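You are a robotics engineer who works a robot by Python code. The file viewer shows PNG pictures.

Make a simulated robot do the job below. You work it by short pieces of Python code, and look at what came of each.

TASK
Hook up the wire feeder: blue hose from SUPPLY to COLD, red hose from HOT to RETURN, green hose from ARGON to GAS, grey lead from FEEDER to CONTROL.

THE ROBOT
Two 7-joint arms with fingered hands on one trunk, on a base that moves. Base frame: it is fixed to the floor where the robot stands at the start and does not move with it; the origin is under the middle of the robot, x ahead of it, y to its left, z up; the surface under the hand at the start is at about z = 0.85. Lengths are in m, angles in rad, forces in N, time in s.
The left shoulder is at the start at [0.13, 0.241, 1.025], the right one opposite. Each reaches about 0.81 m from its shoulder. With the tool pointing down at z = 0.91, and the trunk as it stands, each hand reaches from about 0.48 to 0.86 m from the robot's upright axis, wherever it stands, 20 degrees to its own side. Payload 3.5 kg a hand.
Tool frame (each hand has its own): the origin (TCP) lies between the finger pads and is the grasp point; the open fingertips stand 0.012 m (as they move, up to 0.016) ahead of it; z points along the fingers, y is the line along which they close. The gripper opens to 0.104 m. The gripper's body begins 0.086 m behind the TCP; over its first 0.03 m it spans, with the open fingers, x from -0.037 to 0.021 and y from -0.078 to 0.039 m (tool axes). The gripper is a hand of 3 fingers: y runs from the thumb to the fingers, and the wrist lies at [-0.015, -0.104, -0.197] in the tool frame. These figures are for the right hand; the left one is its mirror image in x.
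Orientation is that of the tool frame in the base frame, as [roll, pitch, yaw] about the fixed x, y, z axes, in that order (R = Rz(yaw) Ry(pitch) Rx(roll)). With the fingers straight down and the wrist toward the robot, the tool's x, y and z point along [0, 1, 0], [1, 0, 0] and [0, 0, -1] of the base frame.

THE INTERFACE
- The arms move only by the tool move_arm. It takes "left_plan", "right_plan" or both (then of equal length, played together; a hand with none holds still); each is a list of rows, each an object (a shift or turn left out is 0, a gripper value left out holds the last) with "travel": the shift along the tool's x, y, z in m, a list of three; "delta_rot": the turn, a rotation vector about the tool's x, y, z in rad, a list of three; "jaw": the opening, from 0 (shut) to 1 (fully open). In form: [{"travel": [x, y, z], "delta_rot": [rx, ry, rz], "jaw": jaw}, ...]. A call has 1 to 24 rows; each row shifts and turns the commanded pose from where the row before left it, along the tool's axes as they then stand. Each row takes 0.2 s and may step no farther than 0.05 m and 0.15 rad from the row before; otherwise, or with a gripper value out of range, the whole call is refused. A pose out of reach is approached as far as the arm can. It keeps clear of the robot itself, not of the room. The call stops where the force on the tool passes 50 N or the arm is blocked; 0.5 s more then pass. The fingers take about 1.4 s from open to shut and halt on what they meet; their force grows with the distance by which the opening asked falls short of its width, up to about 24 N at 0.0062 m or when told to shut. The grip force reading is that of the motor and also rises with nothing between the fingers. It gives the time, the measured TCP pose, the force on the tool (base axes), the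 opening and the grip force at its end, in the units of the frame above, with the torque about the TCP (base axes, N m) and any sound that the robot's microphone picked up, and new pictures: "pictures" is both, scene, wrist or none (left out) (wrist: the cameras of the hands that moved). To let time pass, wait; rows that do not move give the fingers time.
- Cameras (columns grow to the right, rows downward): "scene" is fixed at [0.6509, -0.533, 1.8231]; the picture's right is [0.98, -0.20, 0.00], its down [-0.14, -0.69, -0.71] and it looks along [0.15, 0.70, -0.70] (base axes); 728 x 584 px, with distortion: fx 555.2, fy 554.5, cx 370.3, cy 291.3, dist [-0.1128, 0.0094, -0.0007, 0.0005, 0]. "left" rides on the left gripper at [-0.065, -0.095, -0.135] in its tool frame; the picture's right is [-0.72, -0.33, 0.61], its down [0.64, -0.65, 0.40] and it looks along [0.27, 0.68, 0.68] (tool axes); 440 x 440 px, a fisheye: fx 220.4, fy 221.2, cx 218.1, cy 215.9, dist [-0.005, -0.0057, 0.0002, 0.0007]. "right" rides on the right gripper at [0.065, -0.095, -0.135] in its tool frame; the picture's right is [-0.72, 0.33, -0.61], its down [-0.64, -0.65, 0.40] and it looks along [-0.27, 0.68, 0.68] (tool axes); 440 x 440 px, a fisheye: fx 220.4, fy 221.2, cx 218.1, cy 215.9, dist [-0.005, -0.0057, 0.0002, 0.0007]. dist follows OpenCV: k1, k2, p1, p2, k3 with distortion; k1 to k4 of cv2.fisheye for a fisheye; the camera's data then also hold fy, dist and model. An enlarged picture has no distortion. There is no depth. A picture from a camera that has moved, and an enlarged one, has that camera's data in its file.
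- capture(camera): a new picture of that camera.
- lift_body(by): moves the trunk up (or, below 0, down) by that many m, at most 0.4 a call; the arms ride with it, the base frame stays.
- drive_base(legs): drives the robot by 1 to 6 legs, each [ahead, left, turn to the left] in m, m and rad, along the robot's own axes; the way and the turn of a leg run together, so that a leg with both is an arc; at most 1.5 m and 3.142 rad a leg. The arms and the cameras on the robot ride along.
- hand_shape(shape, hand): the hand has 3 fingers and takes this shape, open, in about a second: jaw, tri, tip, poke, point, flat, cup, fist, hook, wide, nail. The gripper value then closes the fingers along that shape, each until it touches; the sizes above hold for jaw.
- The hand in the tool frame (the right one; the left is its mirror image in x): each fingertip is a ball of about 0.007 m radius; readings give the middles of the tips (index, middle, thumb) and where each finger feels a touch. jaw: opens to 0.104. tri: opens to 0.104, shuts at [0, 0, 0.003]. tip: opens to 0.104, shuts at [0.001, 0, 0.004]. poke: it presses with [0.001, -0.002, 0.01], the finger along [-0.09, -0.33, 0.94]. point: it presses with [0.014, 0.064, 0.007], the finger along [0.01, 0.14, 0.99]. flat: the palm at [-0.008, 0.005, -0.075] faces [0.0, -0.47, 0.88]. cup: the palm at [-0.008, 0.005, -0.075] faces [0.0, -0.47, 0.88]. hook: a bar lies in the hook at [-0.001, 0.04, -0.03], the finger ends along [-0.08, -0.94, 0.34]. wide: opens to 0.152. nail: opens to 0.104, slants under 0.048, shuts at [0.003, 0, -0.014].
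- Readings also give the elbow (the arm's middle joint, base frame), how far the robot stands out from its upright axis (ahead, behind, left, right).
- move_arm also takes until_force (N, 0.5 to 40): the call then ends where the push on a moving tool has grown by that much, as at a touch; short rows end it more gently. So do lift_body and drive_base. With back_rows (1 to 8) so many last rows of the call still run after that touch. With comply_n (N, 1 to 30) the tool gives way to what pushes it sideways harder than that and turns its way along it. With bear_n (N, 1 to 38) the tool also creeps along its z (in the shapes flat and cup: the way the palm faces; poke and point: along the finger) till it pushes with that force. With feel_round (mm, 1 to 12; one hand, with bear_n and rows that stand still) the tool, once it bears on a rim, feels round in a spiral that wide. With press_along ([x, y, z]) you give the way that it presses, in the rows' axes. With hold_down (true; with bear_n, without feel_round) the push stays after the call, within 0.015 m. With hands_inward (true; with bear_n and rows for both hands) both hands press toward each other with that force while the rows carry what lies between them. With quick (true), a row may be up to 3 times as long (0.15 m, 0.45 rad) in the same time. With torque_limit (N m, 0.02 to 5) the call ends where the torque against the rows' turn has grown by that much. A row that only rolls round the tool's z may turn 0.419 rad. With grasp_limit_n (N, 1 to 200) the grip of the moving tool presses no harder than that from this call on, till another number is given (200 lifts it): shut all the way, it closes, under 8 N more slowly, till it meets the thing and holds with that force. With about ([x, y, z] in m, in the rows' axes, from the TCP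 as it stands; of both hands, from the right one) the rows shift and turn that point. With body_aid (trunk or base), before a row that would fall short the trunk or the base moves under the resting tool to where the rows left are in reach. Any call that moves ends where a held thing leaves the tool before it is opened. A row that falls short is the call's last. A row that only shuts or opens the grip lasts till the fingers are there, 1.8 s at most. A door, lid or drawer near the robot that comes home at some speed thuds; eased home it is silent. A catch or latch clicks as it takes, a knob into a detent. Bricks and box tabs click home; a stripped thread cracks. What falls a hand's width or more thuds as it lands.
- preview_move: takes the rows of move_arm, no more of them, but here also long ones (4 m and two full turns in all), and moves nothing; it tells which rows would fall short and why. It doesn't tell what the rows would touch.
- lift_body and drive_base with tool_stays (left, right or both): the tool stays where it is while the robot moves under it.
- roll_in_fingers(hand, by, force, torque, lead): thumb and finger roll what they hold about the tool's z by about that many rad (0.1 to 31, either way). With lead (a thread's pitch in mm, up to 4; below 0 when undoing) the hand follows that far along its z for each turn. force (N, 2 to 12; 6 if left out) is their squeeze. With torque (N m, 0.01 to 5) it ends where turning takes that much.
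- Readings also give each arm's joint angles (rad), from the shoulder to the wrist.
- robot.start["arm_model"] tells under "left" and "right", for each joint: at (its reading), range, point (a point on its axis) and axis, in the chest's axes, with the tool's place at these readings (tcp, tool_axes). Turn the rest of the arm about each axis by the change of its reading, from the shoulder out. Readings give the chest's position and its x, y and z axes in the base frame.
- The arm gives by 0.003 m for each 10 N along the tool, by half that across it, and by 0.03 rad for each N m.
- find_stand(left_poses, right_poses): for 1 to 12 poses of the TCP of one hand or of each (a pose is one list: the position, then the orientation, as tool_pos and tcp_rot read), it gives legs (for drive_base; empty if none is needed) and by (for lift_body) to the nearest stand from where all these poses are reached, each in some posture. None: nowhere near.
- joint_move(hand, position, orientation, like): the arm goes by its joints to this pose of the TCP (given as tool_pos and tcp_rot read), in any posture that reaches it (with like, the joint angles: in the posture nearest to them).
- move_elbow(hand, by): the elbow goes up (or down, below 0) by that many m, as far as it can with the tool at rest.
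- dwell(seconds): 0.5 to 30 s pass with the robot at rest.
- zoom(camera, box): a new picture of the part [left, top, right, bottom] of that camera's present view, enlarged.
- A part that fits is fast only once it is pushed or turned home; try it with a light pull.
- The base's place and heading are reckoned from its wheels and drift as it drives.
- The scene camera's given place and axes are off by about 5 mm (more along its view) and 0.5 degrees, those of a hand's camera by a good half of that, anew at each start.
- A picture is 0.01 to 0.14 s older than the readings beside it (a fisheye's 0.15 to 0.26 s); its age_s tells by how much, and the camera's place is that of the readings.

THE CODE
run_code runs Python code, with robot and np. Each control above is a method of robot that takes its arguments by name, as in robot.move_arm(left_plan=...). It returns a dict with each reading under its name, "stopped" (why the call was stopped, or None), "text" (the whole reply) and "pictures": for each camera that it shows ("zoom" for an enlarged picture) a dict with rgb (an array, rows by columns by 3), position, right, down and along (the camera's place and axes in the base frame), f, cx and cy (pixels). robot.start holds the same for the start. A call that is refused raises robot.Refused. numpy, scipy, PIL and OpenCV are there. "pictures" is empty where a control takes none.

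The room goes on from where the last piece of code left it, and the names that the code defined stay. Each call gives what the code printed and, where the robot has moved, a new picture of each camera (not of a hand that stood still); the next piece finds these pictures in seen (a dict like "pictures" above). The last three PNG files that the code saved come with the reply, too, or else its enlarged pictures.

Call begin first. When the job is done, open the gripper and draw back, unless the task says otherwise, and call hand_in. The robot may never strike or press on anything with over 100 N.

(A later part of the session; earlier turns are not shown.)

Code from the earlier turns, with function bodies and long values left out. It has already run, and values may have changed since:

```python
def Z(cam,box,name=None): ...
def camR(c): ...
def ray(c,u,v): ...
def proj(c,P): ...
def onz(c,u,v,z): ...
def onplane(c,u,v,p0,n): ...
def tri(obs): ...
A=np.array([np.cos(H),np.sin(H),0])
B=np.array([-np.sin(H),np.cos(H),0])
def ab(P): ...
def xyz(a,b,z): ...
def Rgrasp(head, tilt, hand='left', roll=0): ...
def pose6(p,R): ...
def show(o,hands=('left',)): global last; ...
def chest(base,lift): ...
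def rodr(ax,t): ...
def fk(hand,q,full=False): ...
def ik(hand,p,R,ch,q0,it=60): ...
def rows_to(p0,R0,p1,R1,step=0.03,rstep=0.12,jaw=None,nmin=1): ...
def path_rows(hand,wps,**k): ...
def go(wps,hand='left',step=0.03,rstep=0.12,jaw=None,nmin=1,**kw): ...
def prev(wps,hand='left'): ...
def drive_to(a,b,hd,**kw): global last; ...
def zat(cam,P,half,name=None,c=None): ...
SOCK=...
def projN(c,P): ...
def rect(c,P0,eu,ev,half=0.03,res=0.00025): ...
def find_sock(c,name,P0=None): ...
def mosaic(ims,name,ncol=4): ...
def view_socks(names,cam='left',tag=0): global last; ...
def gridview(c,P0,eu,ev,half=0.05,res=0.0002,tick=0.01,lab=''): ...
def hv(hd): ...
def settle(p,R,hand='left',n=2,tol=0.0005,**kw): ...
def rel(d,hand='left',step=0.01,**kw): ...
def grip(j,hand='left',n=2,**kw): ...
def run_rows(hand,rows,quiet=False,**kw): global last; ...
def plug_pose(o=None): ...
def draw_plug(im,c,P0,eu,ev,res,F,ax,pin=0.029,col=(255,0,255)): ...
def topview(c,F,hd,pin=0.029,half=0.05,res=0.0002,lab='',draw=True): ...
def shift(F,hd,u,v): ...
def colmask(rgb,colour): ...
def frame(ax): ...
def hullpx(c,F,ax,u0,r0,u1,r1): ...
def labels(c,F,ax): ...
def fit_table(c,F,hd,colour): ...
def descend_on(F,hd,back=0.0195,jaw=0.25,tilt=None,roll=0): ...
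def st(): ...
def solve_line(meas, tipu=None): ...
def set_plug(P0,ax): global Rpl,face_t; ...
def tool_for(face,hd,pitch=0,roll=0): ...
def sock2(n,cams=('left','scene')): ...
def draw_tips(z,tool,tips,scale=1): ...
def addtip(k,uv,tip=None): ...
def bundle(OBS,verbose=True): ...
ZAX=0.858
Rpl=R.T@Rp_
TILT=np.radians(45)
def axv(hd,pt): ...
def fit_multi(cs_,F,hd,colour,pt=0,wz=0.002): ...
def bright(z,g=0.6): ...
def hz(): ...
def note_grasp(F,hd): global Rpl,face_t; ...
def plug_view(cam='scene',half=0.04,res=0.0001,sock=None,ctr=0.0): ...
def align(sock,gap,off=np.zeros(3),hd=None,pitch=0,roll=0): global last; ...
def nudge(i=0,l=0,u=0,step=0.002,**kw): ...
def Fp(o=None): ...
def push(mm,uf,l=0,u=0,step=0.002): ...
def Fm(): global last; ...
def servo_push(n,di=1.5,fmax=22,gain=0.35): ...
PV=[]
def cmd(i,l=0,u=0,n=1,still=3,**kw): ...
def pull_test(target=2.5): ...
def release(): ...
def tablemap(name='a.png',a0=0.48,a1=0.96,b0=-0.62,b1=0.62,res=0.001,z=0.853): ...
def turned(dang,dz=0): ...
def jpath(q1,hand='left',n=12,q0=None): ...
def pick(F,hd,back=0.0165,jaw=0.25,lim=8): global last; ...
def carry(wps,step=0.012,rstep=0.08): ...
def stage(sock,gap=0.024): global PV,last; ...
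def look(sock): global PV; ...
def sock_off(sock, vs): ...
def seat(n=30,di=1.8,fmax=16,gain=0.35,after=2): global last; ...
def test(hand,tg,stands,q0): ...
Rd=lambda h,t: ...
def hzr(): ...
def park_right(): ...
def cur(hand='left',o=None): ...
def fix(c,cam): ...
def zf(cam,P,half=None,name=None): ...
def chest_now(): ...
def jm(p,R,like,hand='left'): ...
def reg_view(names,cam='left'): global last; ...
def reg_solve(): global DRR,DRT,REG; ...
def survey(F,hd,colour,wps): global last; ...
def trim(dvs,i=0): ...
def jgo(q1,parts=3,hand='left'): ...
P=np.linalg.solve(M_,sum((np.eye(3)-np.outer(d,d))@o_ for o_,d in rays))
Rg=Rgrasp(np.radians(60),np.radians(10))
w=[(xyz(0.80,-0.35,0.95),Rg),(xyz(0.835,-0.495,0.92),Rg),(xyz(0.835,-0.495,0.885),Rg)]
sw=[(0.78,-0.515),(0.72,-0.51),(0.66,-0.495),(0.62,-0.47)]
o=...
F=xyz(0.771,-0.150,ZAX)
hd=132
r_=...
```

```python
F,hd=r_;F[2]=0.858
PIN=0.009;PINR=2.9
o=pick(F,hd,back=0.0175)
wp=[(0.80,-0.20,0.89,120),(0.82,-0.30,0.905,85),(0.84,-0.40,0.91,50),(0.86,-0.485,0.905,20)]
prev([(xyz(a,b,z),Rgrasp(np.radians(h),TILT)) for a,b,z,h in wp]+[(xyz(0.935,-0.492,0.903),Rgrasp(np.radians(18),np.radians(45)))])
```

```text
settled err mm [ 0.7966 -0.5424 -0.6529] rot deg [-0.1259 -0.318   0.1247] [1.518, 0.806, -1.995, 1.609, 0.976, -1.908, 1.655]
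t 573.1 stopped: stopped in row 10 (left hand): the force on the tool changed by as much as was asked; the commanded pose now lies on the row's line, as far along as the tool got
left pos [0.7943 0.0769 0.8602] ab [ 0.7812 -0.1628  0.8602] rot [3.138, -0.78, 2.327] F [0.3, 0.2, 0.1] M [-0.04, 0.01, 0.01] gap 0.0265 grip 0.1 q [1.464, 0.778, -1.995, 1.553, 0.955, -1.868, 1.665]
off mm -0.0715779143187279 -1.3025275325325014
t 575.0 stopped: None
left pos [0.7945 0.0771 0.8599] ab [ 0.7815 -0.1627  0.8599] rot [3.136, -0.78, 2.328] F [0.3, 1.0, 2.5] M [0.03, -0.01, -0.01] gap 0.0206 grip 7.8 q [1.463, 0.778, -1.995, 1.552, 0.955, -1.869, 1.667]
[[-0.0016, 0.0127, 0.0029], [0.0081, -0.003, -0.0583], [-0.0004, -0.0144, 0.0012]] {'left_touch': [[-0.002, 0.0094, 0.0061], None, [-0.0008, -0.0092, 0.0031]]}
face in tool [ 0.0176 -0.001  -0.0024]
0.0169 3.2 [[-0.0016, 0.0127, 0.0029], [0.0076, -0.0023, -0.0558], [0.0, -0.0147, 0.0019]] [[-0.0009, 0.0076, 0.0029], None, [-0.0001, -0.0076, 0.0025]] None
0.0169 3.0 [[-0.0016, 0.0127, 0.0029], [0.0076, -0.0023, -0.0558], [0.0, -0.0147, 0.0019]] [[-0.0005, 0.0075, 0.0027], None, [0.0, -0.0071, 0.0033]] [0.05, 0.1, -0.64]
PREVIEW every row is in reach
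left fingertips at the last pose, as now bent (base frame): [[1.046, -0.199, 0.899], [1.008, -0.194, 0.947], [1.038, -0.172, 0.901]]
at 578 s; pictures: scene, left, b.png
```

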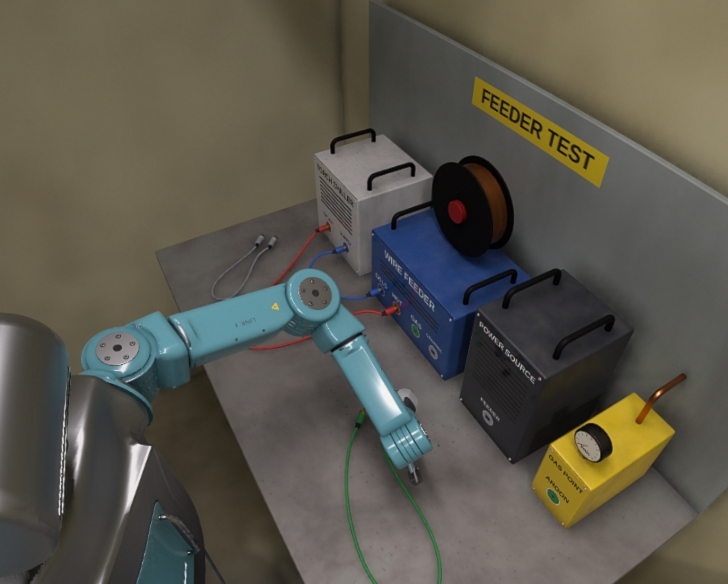

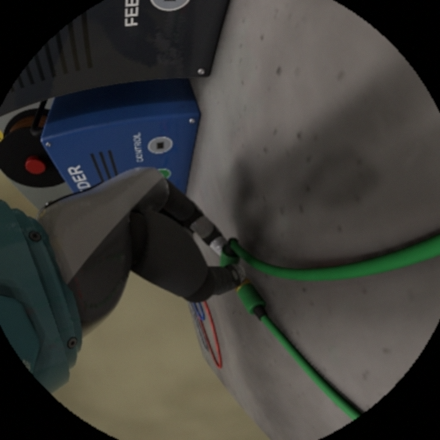

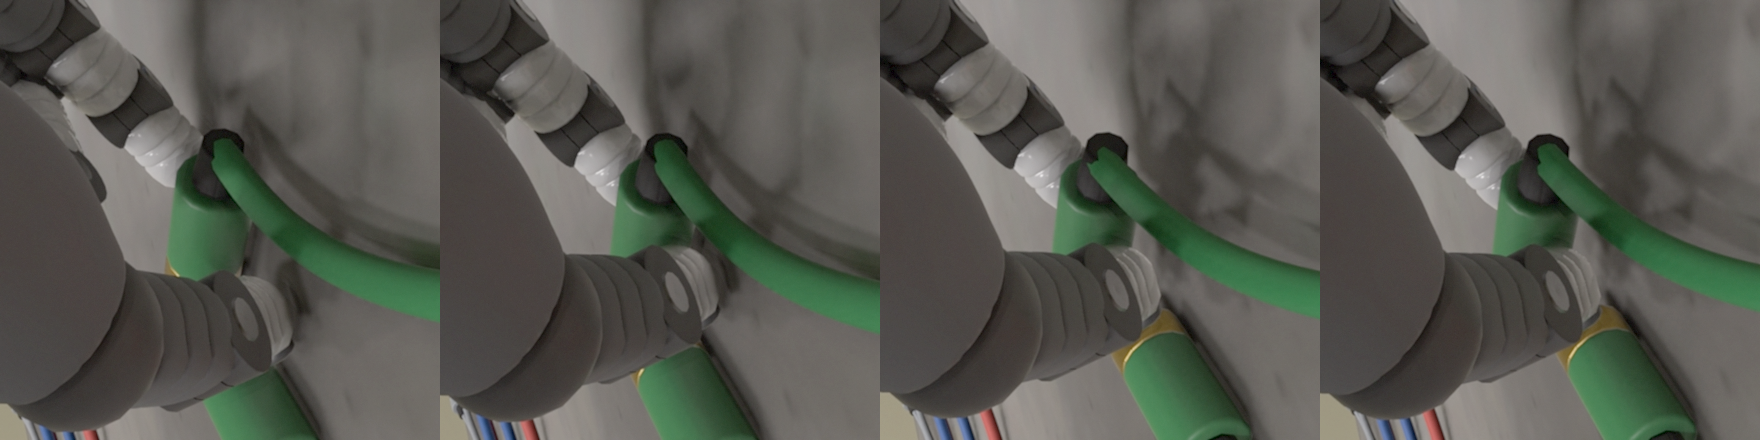

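```python
ok=carry(wp)
if ok: stage('ARG',0.032)
```

```text
(0.8, -0.2, 0.89, 120) [ 1.54  0.76 -2.01  1.63  0.86 -1.85  1.52] [0.06 0.19 0.4 ]
0.0168 3.0 [[-0.0016, 0.0127, 0.0029], [0.0076, -0.0023, -0.0558], [0.0, -0.0147, 0.0019]] [[-0.0014, 0.0067, 0.0037], None, [0.0001, -0.0083, 0.0029]] None
(0.82, -0.3, 0.905, 85) [ 1.63  0.66 -2.1   1.78  0.6  -1.65  1.27] [ 0.13 -0.57 -0.3 ]
0.0168 3.1 [[-0.0016, 0.0127, 0.0029], [0.0076, -0.0023, -0.0558], [0.0, -0.0147, 0.0019]] [[-0.0007, 0.0067, 0.0024], None, [0.0003, -0.0076, 0.0035]] None
(0.84, -0.4, 0.91, 50) [ 1.7   0.62 -2.19  1.78  0.36 -1.2   1.02] [ 0.95 -0.3  -0.3 ]
0.0168 3.9 [[-0.0016, 0.0127, 0.0029], [0.0076, -0.0023, -0.0558], [0.0, -0.0147, 0.0019]] [[-0.0013, 0.0075, 0.0029], None, [0.0006, -0.0079, 0.0027]] None
(0.86, -0.485, 0.905, 20) [ 1.66  0.61 -2.14  1.57  0.23 -0.62  0.74] [ 0.11 -1.3  -0.2 ]
0.0168 3.8 [[-0.0016, 0.0127, 0.0029], [0.0076, -0.0023, -0.0558], [0.0, -0.0147, 0.0019]] [[-0.0018, 0.007, 0.0036], None, [0.0006, -0.0086, 0.0026]] None
0.0168 3.2 [[-0.0016, 0.0127, 0.0029], [0.0076, -0.0023, -0.0558], [0.0, -0.0147, 0.0019]] [[-0.0009, 0.0075, 0.0029], None, [-0.0001, -0.0075, 0.0026]] [-0.19, -0.6, -0.35]
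[1.665, 0.567, -2.18, 1.398, 0.25, -0.45, 0.723]
at 587 s; pictures: scene, left, a.png
```

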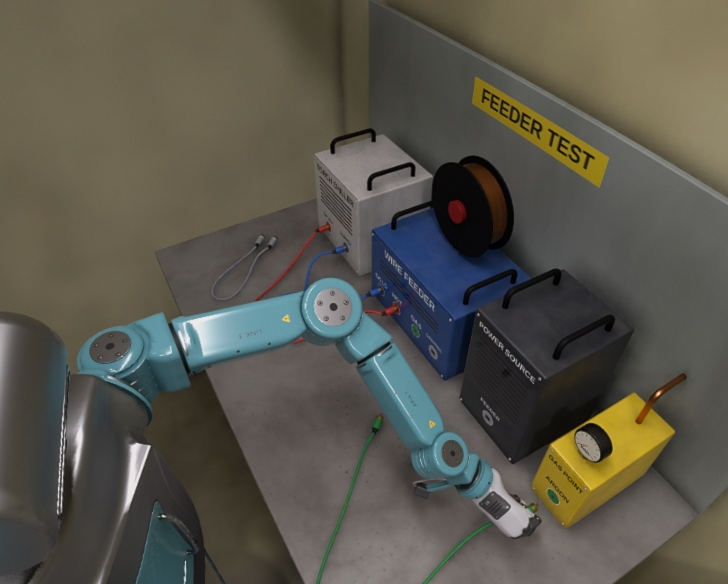

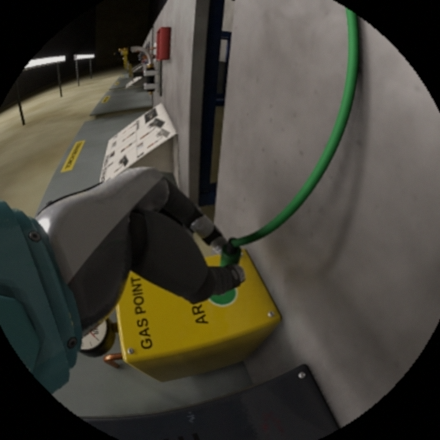

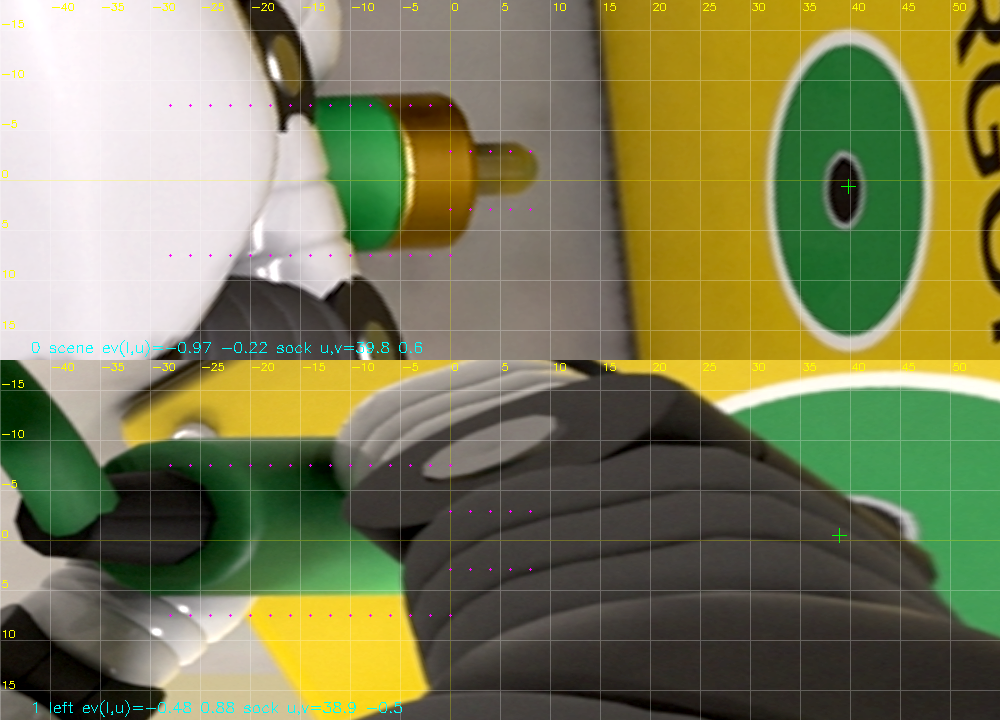

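```python
PINR=2.6
off=sock_off('ARG',[1.0,-0.7])
P0,ax=solve_line([(PV[0],(-10,-0.65),(7,-1.2)),(PV[1],(-22,-2.3),(-10,-2.38))],(PV[0],(-1.2,-0.95)));set_plug(P0,ax)
align('ARG',0.005,off);look('ARG')
```

```text
socket off l,u -0.37070826387480416 -0.3768360148812847
axis (nominal frame) [0.9995 0.0291 0.0154] point mm [17.46    0.3896 -4.3559]
model tip-socket (in,left,up) mm [-5.2544  0.0705 -0.8686] yaw,pitch 0.23417413949289667 0.6272313992340538
0.0168 3.2 [[-0.0016, 0.0127, 0.0029], [0.0076, -0.0023, -0.0558], [0.0, -0.0147, 0.0019]] [[-0.0012, 0.0065, 0.0032], None, [-0.0004, -0.0078, 0.0026]] [0.04, 0.18, -0.61]
at 590 s; pictures: scene, left, a.png
```

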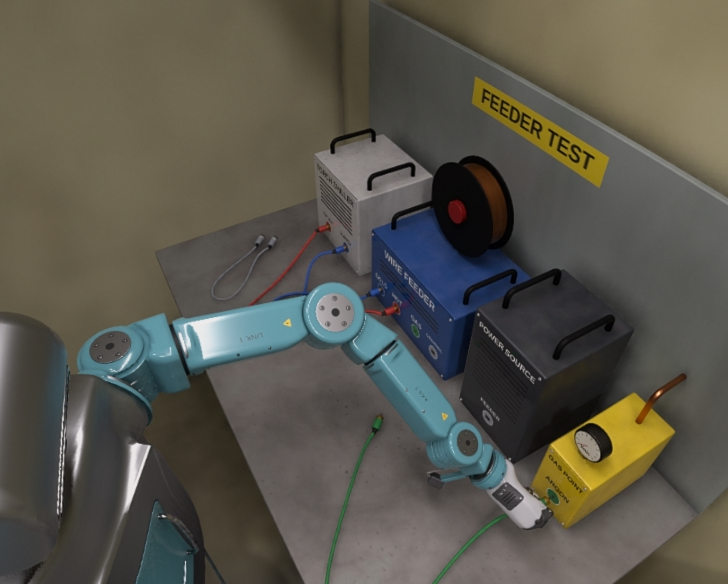

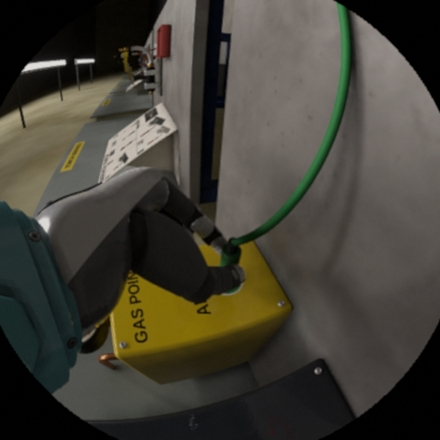

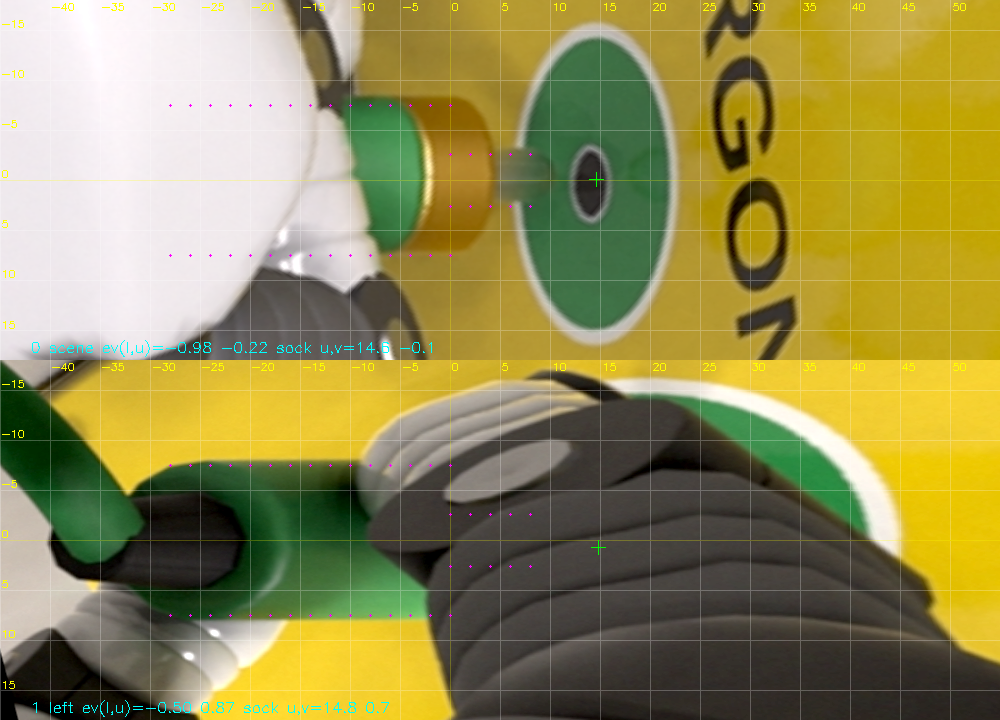

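```python
trim([1.0,0.1]);o=push(9,3,step=0.0015);look('ARG')
```

```text
trim l,u -0.9302011515953806 -0.42042704840261635
  abz [ 0.9175 -0.4935  0.9027] F [ 0.22  0.25 -0.28] grip 3.9
t 592.9 stopped: stopped in row 6 (left hand): the force on the tool changed by as much as was asked; the commanded pose now lies on the row's line, as far along as the tool got
left pos [ 1.0305 -0.1923  0.9027] ab [ 0.9267 -0.49    0.9027] rot [3.137, -0.781, 0.289] F [-1.3, 0.4, 0.3] M [-0.02, -0.02, 0.01] gap 0.0147 grip 6.5 q [1.658, 0.522, -2.21, 1.213, 0.305, -0.283, 0.682]
a=0.9227 F [-1.12  0.78  0.3 ] stopped
0.0147 6.5 [[-0.0006, 0.0109, 0.003], [0.0083, -0.0028, -0.0588], [0.0001, -0.0137, 0.0019]] [[-0.0005, 0.0072, 0.004], None, [0.0001, -0.0083, 0.0033]] None
at 593 s; pictures: scene, left, a.png
```

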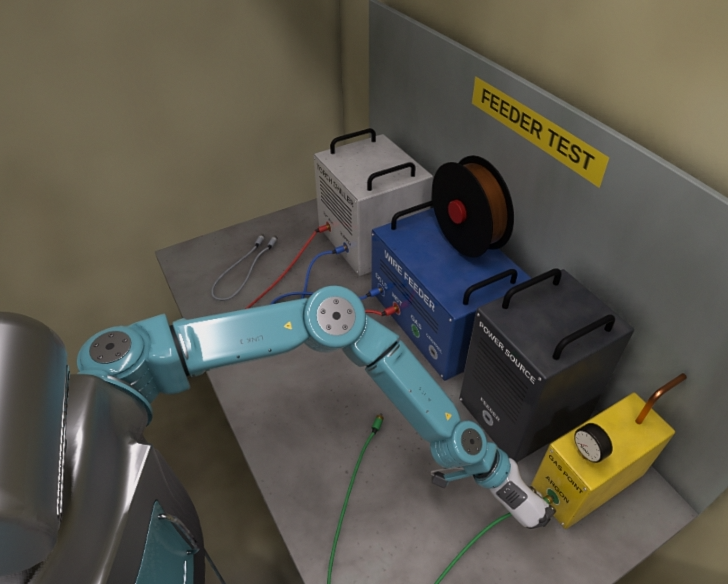

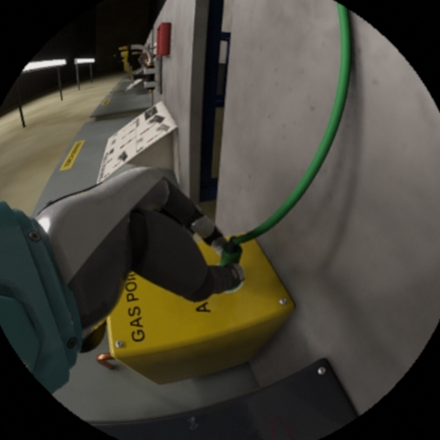

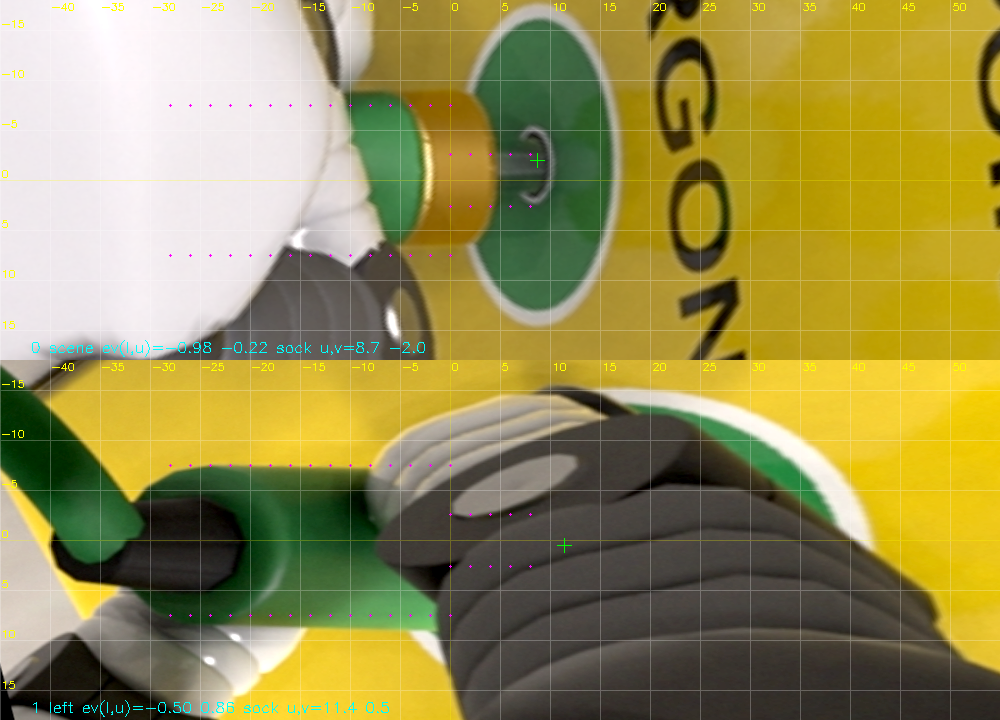

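```python
cmd(1.5);cmd(1.5,0.2)
grip(0.0,grasp_limit_n=16)
ok=seat(n=14,di=1.3,fmax=14);print(ok);look('ARG')
```

```text
abz [ 0.9259 -0.4937  0.9035] F [-3.19  0.07 -0.19] grip 7.4
  abz [ 0.9259 -0.4946  0.9034] F [-4.11  0.57  0.01] grip 8.6
t 595.7 stopped: None
left pos [ 1.0339 -0.1916  0.903 ] ab [ 0.9302 -0.4904  0.903 ] rot [3.135, -0.777, 0.289] F [-4.9, -0.2, 0.9] M [0.0, 0.03, 0.02] gap 0.0141 grip 15.7 q [1.663, 0.513, -2.222, 1.197, 0.319, -0.265, 0.679]
[[-0.0022, 0.0121, 0.0033], [0.0081, -0.0018, -0.0578], [-0.0012, -0.0131, 0.0026]] {'left_touch': [[-0.001, 0.0077, 0.003], None, [-0.0013, -0.008, 0.0032]]}
  cmd 1.3 0.4 0.1 abz [ 0.9248 -0.4945  0.9046] F [-4.92  0.19 -0.43] grip 15.8
  cmd 1.3 0.1 -0.0 abz [ 0.926  -0.4942  0.9047] F [-5.58  0.51 -0.36] grip 15.9
  cmd 1.3 0.2 0.0 abz [ 0.926  -0.495   0.9033] F [-7.91  0.65  0.38] grip 16.0
  cmd 1.3 0.2 0.3 abz [ 0.9269 -0.4946  0.9037] F [-8.48  1.26 -0.45] grip 15.8
  cmd 1.3 0.4 -0.0 abz [ 0.9273 -0.4944  0.9038] F [-9.58  0.96 -0.43] grip 16.0
  cmd 1.3 0.3 -0.0 abz [ 0.9283 -0.4939  0.9034] F [-11.42   0.27   0.67] grip 16.0
  cmd 1.3 0.1 0.4 abz [ 0.9295 -0.493   0.9028] F [-13.39   0.74   0.4 ] grip 16.0
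  cmd 1.3 0.3 0.3 abz [ 0.9298 -0.493   0.9029] F [-14.52   0.91   0.16] grip 16.4
  cmd 0.0 0.3 0.2 abz [ 0.9298 -0.4929  0.903 ] F [-14.03   0.96   0.23] grip 16.4
>> ['heard: snap']
  cmd 0.0 0.3 0.2 abz [ 0.9313 -0.4923  0.9065] F [-10.33  -0.31  -0.64] grip 16.4
  cmd 1.2 -0.1 -0.1 abz [ 0.9319 -0.4929  0.9041] F [-10.22  -0.51  -0.84] grip 15.7
  cmd 1.2 -0.2 -0.2 abz [ 0.9322 -0.4929  0.904 ] F [-11.65   0.58  -0.33] grip 16.0
  cmd 1.2 0.2 0.0 abz [ 0.9332 -0.4926  0.9049] F [-11.68   0.48   2.11] grip 15.2
  cmd 1.2 0.2 0.9 abz [ 0.9338 -0.4927  0.9057] F [-13.52   0.25   0.24] grip 16.4
True
at 609 s; pictures: scene, left, a.png
```

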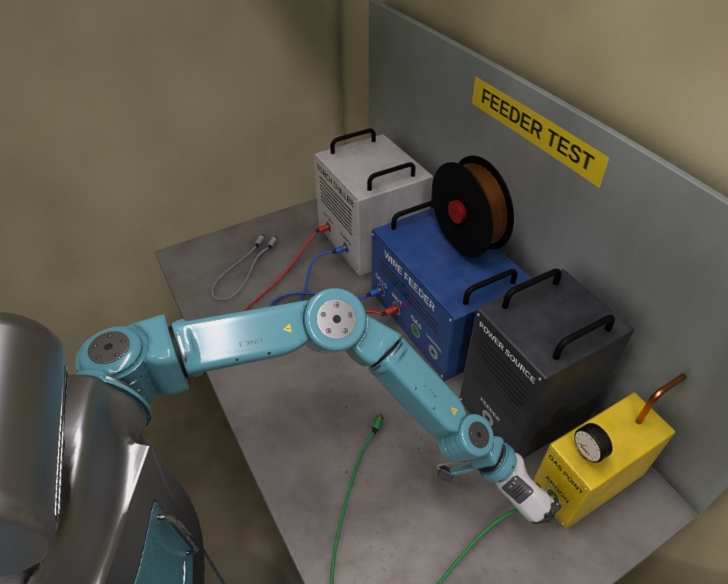

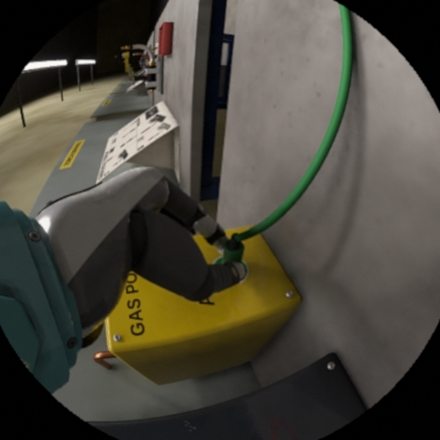

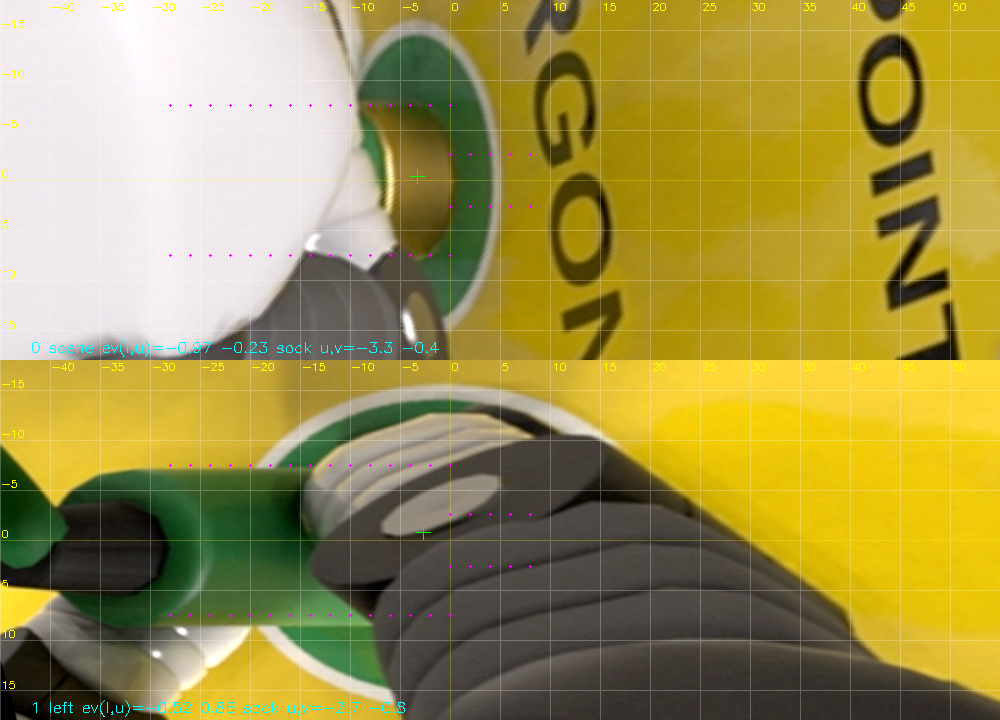

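```python
pull_test();release()
go([(xyz(0.85,-0.47,0.97),Rgrasp(np.radians(35),np.radians(40)))],quiet=True)
zf('scene',SOCK['ARG']-0.02*A,None,'b.png')
w=[(xyz(0.80,-0.35,0.98),Rgrasp(np.radians(70),np.radians(20))),(xyz(0.82,-0.12,0.96),Rgrasp(np.radians(80),np.radians(10)))]
o=prev(w)
if 'fall short' not in o['text']: go(w,jaw=0.25)
tablemap(b0=-0.68,b1=0.2)
```

```text
abz [ 0.9336 -0.4926  0.9057] F [-7.2  -2.08 -0.45] grip 15.7
  abz [ 0.9327 -0.493   0.907 ] F [-2.08 -1.79 -0.15] grip 16.0
  abz [ 0.9325 -0.4928  0.907 ] F [ 1.17 -2.47 -0.29] grip 16.5
  abz [ 0.9324 -0.4928  0.9073] F [ 1.86 -2.42  0.25] grip 15.9
  abz [ 0.9324 -0.4927  0.9073] F [ 1.77 -2.32  0.19] grip 16.6
t 616.2 stopped: None
left pos [ 1.0394 -0.1883  0.9058] ab [ 0.9364 -0.4889  0.9058] rot [3.136, -0.778, 0.286] F [0.0, 0.0, 0.2] M [-0.02, -0.03, 0.0] gap 0.0304 grip 0.0 q [1.669, 0.51, -2.234, 1.171, 0.34, -0.237, 0.667]
[[0.0004, 0.0225, 0.0041], [0.0096, -0.0032, -0.0478], [0.0004, -0.0251, 0.0022]] {}
  abz [ 0.9269 -0.4926  0.9063] F [0.31 0.64 0.8 ] grip 0.1
  abz [ 0.9174 -0.4925  0.9517] F [ 0.68 -1.16  0.2 ] grip 0.1
PREVIEW every row is in reach
left fingertips at the last pose, as now bent (base frame): [[0.846, 0.131, 0.954], [0.819, 0.136, 1.007], [0.8, 0.139, 0.955]]
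t 622.7 stopped: None
left pos [0.8224 0.1336 0.9579] ab [ 0.8249 -0.117   0.9579] rot [3.139, -0.169, 1.395] F [-0.1, -0.3, 0.2] M [0.05, -0.02, 0.0] gap 0.0274 grip 0.0 q [1.819, 1.702, -1.937, 2.063, 0.923, -0.895, 0.632]
at 623 s; pictures: scene, left, b.png, a.png
```

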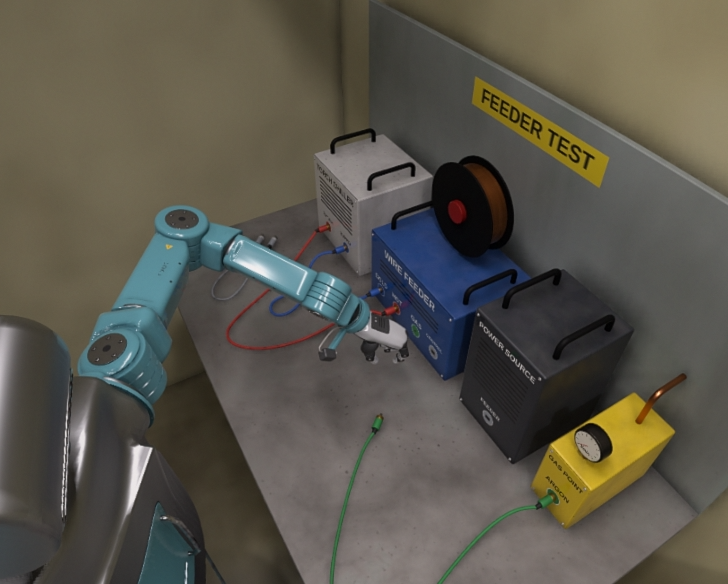

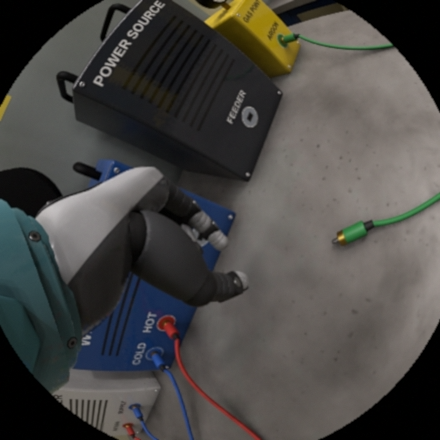

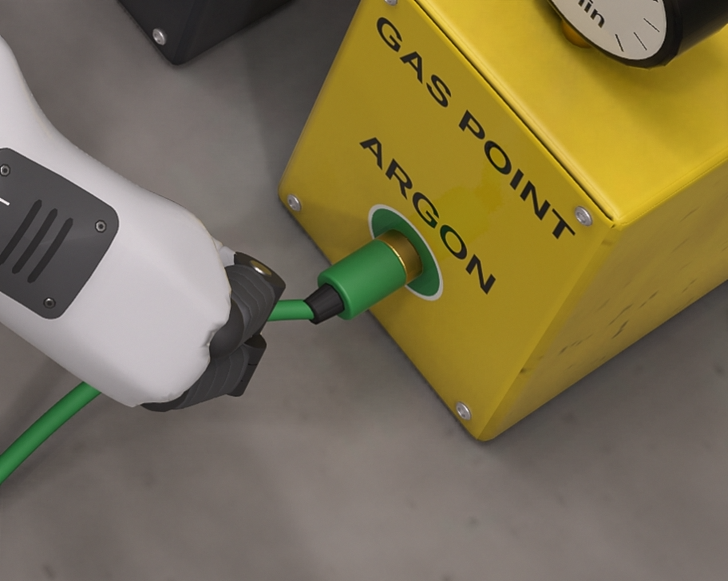

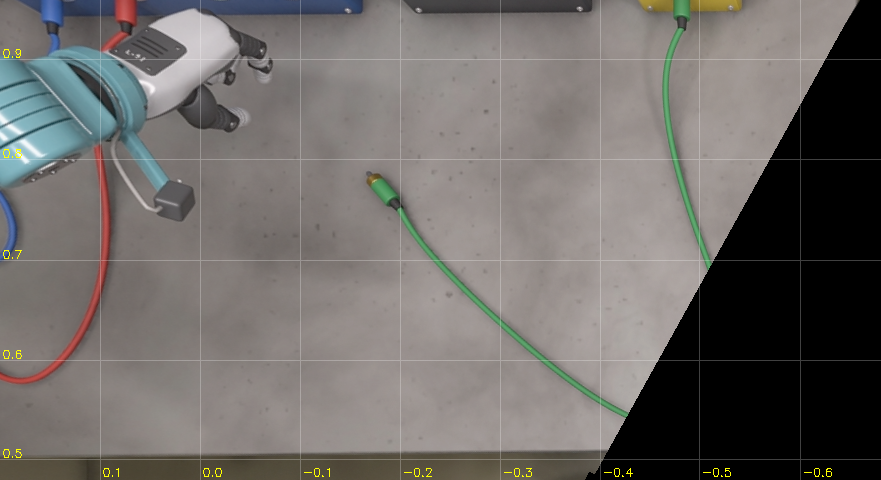

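```python
F=xyz(0.778,-0.177,ZAX);hd=57
zs=zf('scene',F);F,hd=fit_multi([zs],F,hd,'green',wz=0.05);F0=F.copy()
r_=survey(F,hd,'green',[(xyz(0.83,-0.19,0.95),Rgrasp(np.radians(60),np.radians(10))),(F-0.0175*hv(hd)+[0,0,0.06],Rgrasp(np.radians(hd),TILT))])
F,hd=r_;F[2]=0.858
if np.linalg.norm(F-F0)<0.005:
    o=pick(F,hd,back=0.0175)
    wp=[(0.80,-0.14,0.89,45),(0.85,-0.06,0.905,22)]
    prev([(xyz(a,b,z),Rgrasp(np.radians(h),TILT)) for a,b,z,h in wp]+[(xyz(0.935,-0.043,0.903),Rgrasp(np.radians(14),np.radians(40)))])
```

```text
fit [ 1.3433  1.0438  2.6137  0.0253 -4.2921] scores [0.86] F [0.7964 0.0632 0.8569] [ 0.7792 -0.1765  0.8569] hd 59.61371239283337
PREVIEW every row is in reach
left fingertips at the last pose, as now bent (base frame): [[0.87, 0.062, 0.945], [0.849, 0.074, 0.997], [0.834, 0.082, 0.946]]
t 623.7 stopped: None
left pos [0.8523 0.072  0.95  ] ab [ 0.8352 -0.1847  0.95  ] rot [-3.141, -0.174, 1.052] F [-0.9, -0.3, -0.8] M [0.01, 0.03, 0.01] gap 0.0274 grip 0.0 q [1.773, 1.532, -1.932, 1.96, 1.1, -0.731, 0.323]
PREVIEW every row is in reach
left fingertips at the last pose, as now bent (base frame): [[0.808, 0.045, 0.913], [0.772, 0.031, 0.955], [0.772, 0.065, 0.914]]
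t 626.0 stopped: None
left pos [0.7912 0.052  0.9165] ab [ 0.7709 -0.1856  0.9165] rot [3.137, -0.788, 1.04] F [-0.5, 0.3, 0.5] M [0.01, 0.05, 0.0] gap 0.0274 grip 0.1 q [1.51, 1.337, -2.101, 2.356, 0.012, -1.381, 0.944]
fit [ 0.5577  1.1989 -0.3931 -0.2896  1.7864] scores [0.9] F [0.7978 0.0631 0.8582] [ 0.7805 -0.177   0.8582] hd 59.220593605202914
fit [ 1.3994 -2.2544 -2.9399  0.7825 -0.0615] scores [0.52 0.79] F [0.7973 0.065  0.8588] [ 0.7805 -0.175   0.8588] hd 56.28069316763246
settled err mm [ 0.5251 -0.3939 -0.4529] rot deg [-0.4813  0.1456 -0.1638] [1.424, 1.328, -2.126, 2.283, -0.105, -1.279, 0.997]
t 631.7 stopped: stopped in row 10 (left hand): the force on the tool changed by as much as was asked; the commanded pose now lies on the row's line, as far along as the tool got
left pos [0.7909 0.0542 0.8611] ab [ 0.7712 -0.1834  0.8611] rot [3.136, -0.779, 0.981] F [-0.1, 0.7, 1.8] M [0.07, 0.03, 0.0] gap 0.0274 grip 0.0 q [1.361, 1.279, -2.129, 2.222, -0.155, -1.274, 1.058]
off mm -0.34167090176981274 1.4595440270569473
t 633.1 stopped: None
left pos [0.7914 0.0548 0.8608] ab [ 0.7719 -0.183   0.8608] rot [3.131, -0.781, 0.985] F [1.1, -0.4, 3.0] M [0.02, -0.07, -0.03] gap 0.0094 grip 8.7 q [1.36, 1.281, -2.129, 2.22, -0.161, -1.272, 1.059]
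[[0.0001, 0.0125, 0.0057], [0.0091, -0.0044, -0.0473], [0.0002, -0.0148, 0.0039]] {'left_touch': [[-0.0022, 0.0129, 0.0109], None, [-0.0003, -0.0082, 0.0041]]}
face in tool [ 0.0171  0.0017 -0.0033]
0.0118 3.8 [[0.0001, 0.0131, 0.0039], [0.008, -0.0037, -0.0555], [-0.0004, -0.0143, 0.003]] [[-0.0015, 0.0082, 0.0041], None, [-0.0001, -0.0076, 0.0036]] None
0.0118 3.5 [[0.0001, 0.0131, 0.0039], [0.008, -0.0037, -0.0555], [-0.0004, -0.0143, 0.003]] [[-0.0017, 0.0077, 0.0036], None, [-0.0007, -0.0077, 0.0034]] [0.0, 0.23, -0.28]
PREVIEW every row is in reach
left fingertips at the last pose, as now bent (base frame): [[0.913, 0.23, 0.901], [0.878, 0.239, 0.951], [0.906, 0.256, 0.902]]
at 636 s; pictures: scene, left, a.png, b.png
```

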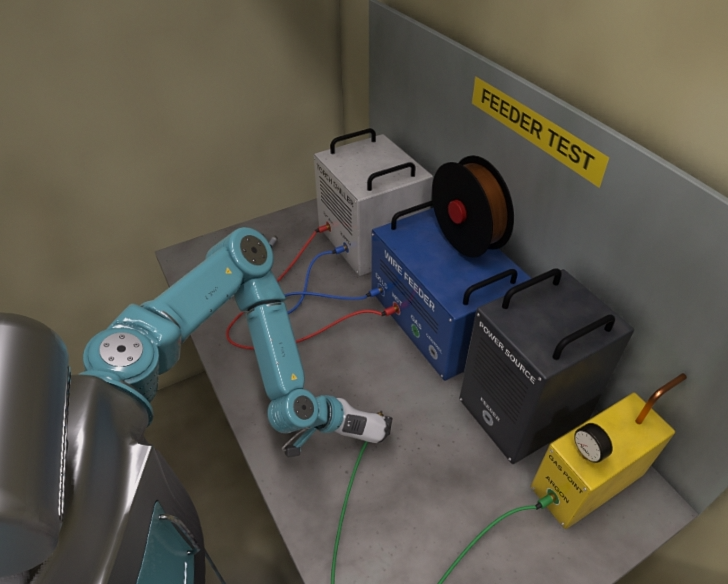

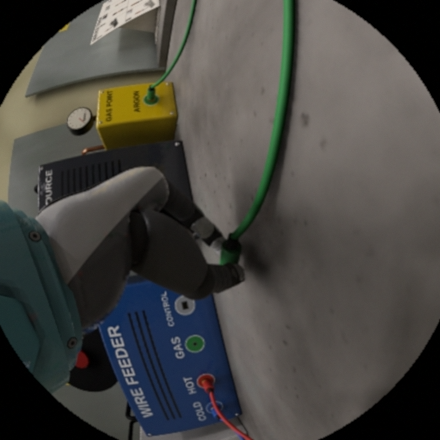

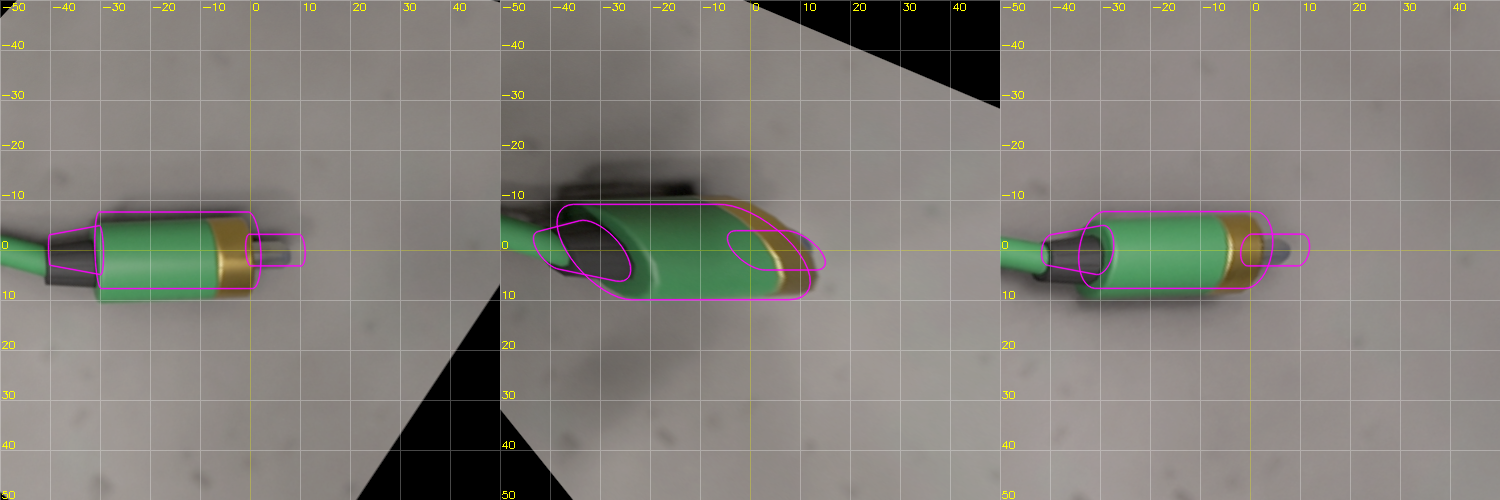

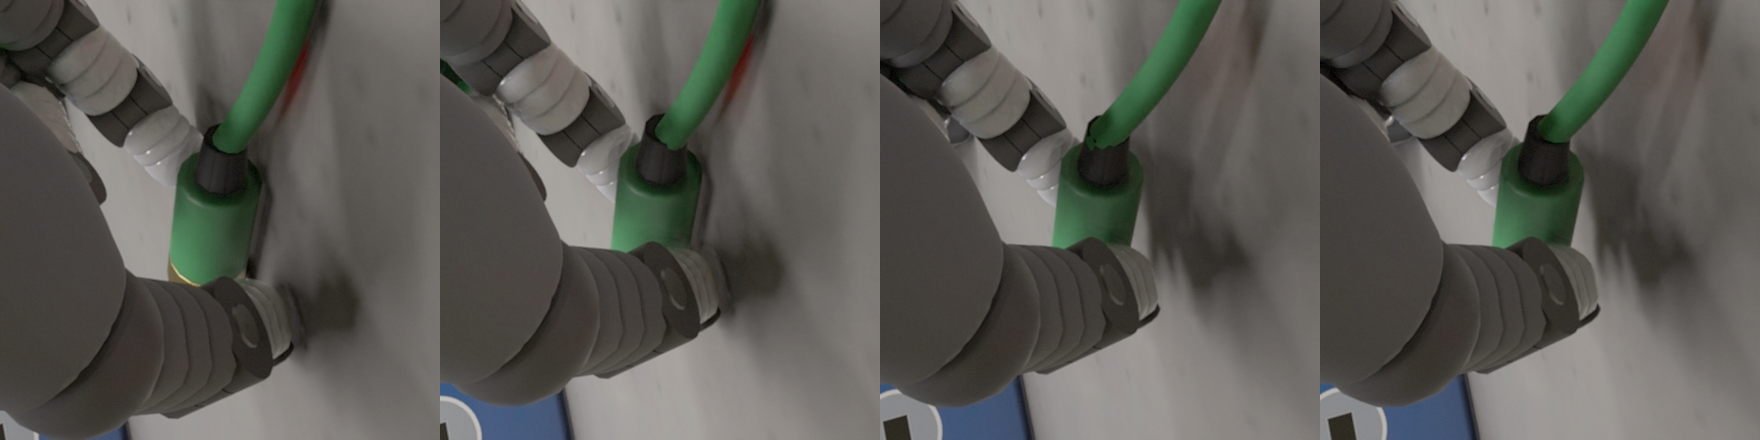

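```python
face_t=Rpl@np.array([0.017,0,-0.0033])
ok=carry(wp)
if ok: stage('GAS',0.036)
```

```text
(0.8, -0.14, 0.89, 45) [ 1.43  1.59 -2.08  2.19 -0.2  -0.81  0.84] [-0.5  -0.58  0.7 ]
0.0111 3.8 [[0.0001, 0.0131, 0.0039], [0.0087, -0.0039, -0.0537], [0.0011, -0.0144, 0.0027]] [[-0.0017, 0.0084, 0.0038], None, [0.0013, -0.0078, 0.0042]] None
(0.85, -0.06, 0.905, 22) [ 1.84  1.83 -2.29  1.76 -0.56  0.17  0.83] [ 0.11  1.01 -0.8 ]
0.0108 4.1 [[0.0001, 0.0131, 0.0039], [0.0087, -0.0039, -0.0537], [-0.0004, -0.0138, 0.003]] [[-0.0009, 0.0071, 0.0045], None, [-0.0009, -0.0067, 0.0043]] None
0.012 3.7 [[0.0001, 0.0131, 0.0039], [0.0087, -0.0039, -0.0537], [0.0012, -0.0132, 0.0029]] [[0.0004, 0.0077, 0.0045], None, [0.0015, -0.0067, 0.003]] [-0.19, 0.12, -0.15]
[1.941, 1.738, -2.379, 1.518, -0.265, 0.386, 0.552]
at 641 s; pictures: scene, left, a.png
```

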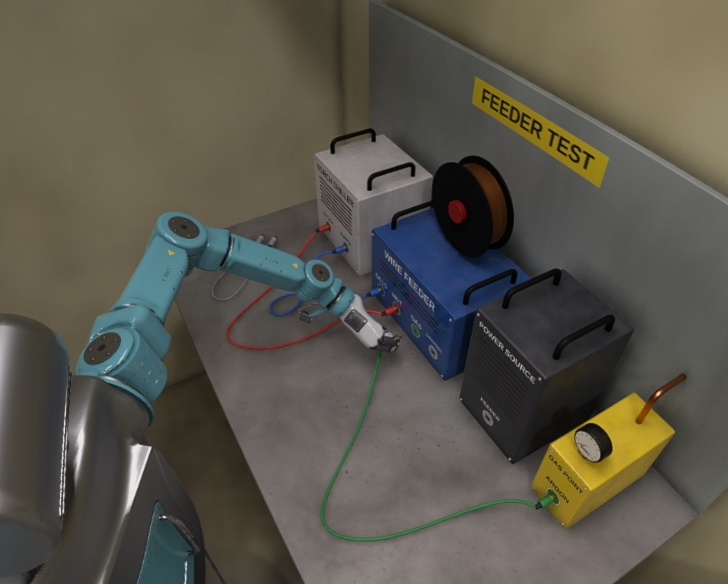

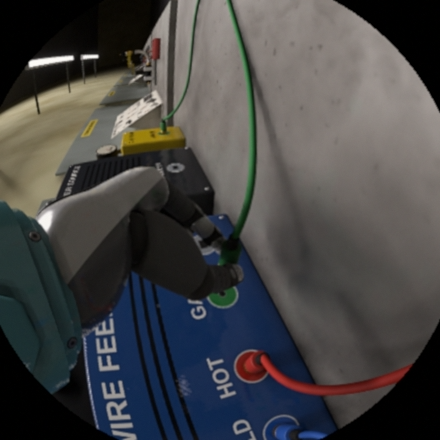

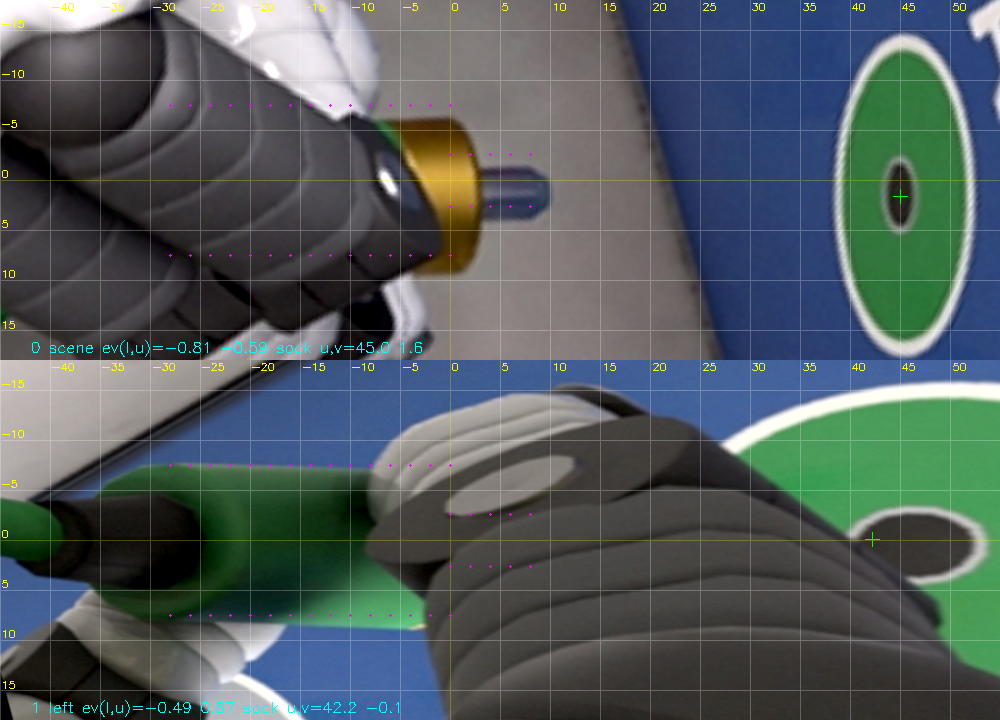

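```python
off=sock_off('GAS',[1.5,0.5])
P0,ax=solve_line([(PV[0],(-2,1.55),(8,1.2)),(PV[1],(-26,0.25),(-8,0.9))],(PV[0],(0.3,1.45)));set_plug(P0,ax)
align('GAS',0.005,off);look('GAS')
```

```text
socket off l,u -0.2685631458426684 0.4848370204320655
axis (nominal frame) [0.9985 0.0145 0.0525] point mm [16.8174 -1.8215 -3.0575]
model tip-socket (in,left,up) mm [-5.3427 -0.6589  1.1568] yaw,pitch -0.10203636423108264 -0.16599258516422985
0.012 3.6 [[0.0001, 0.0131, 0.0039], [0.0087, -0.0039, -0.0537], [0.0008, -0.0139, 0.0036]] [[0.0003, 0.007, 0.0042], None, [0.0007, -0.0074, 0.0029]] [0.08, 0.21, 0.07]
at 644 s; pictures: scene, left, a.png
```

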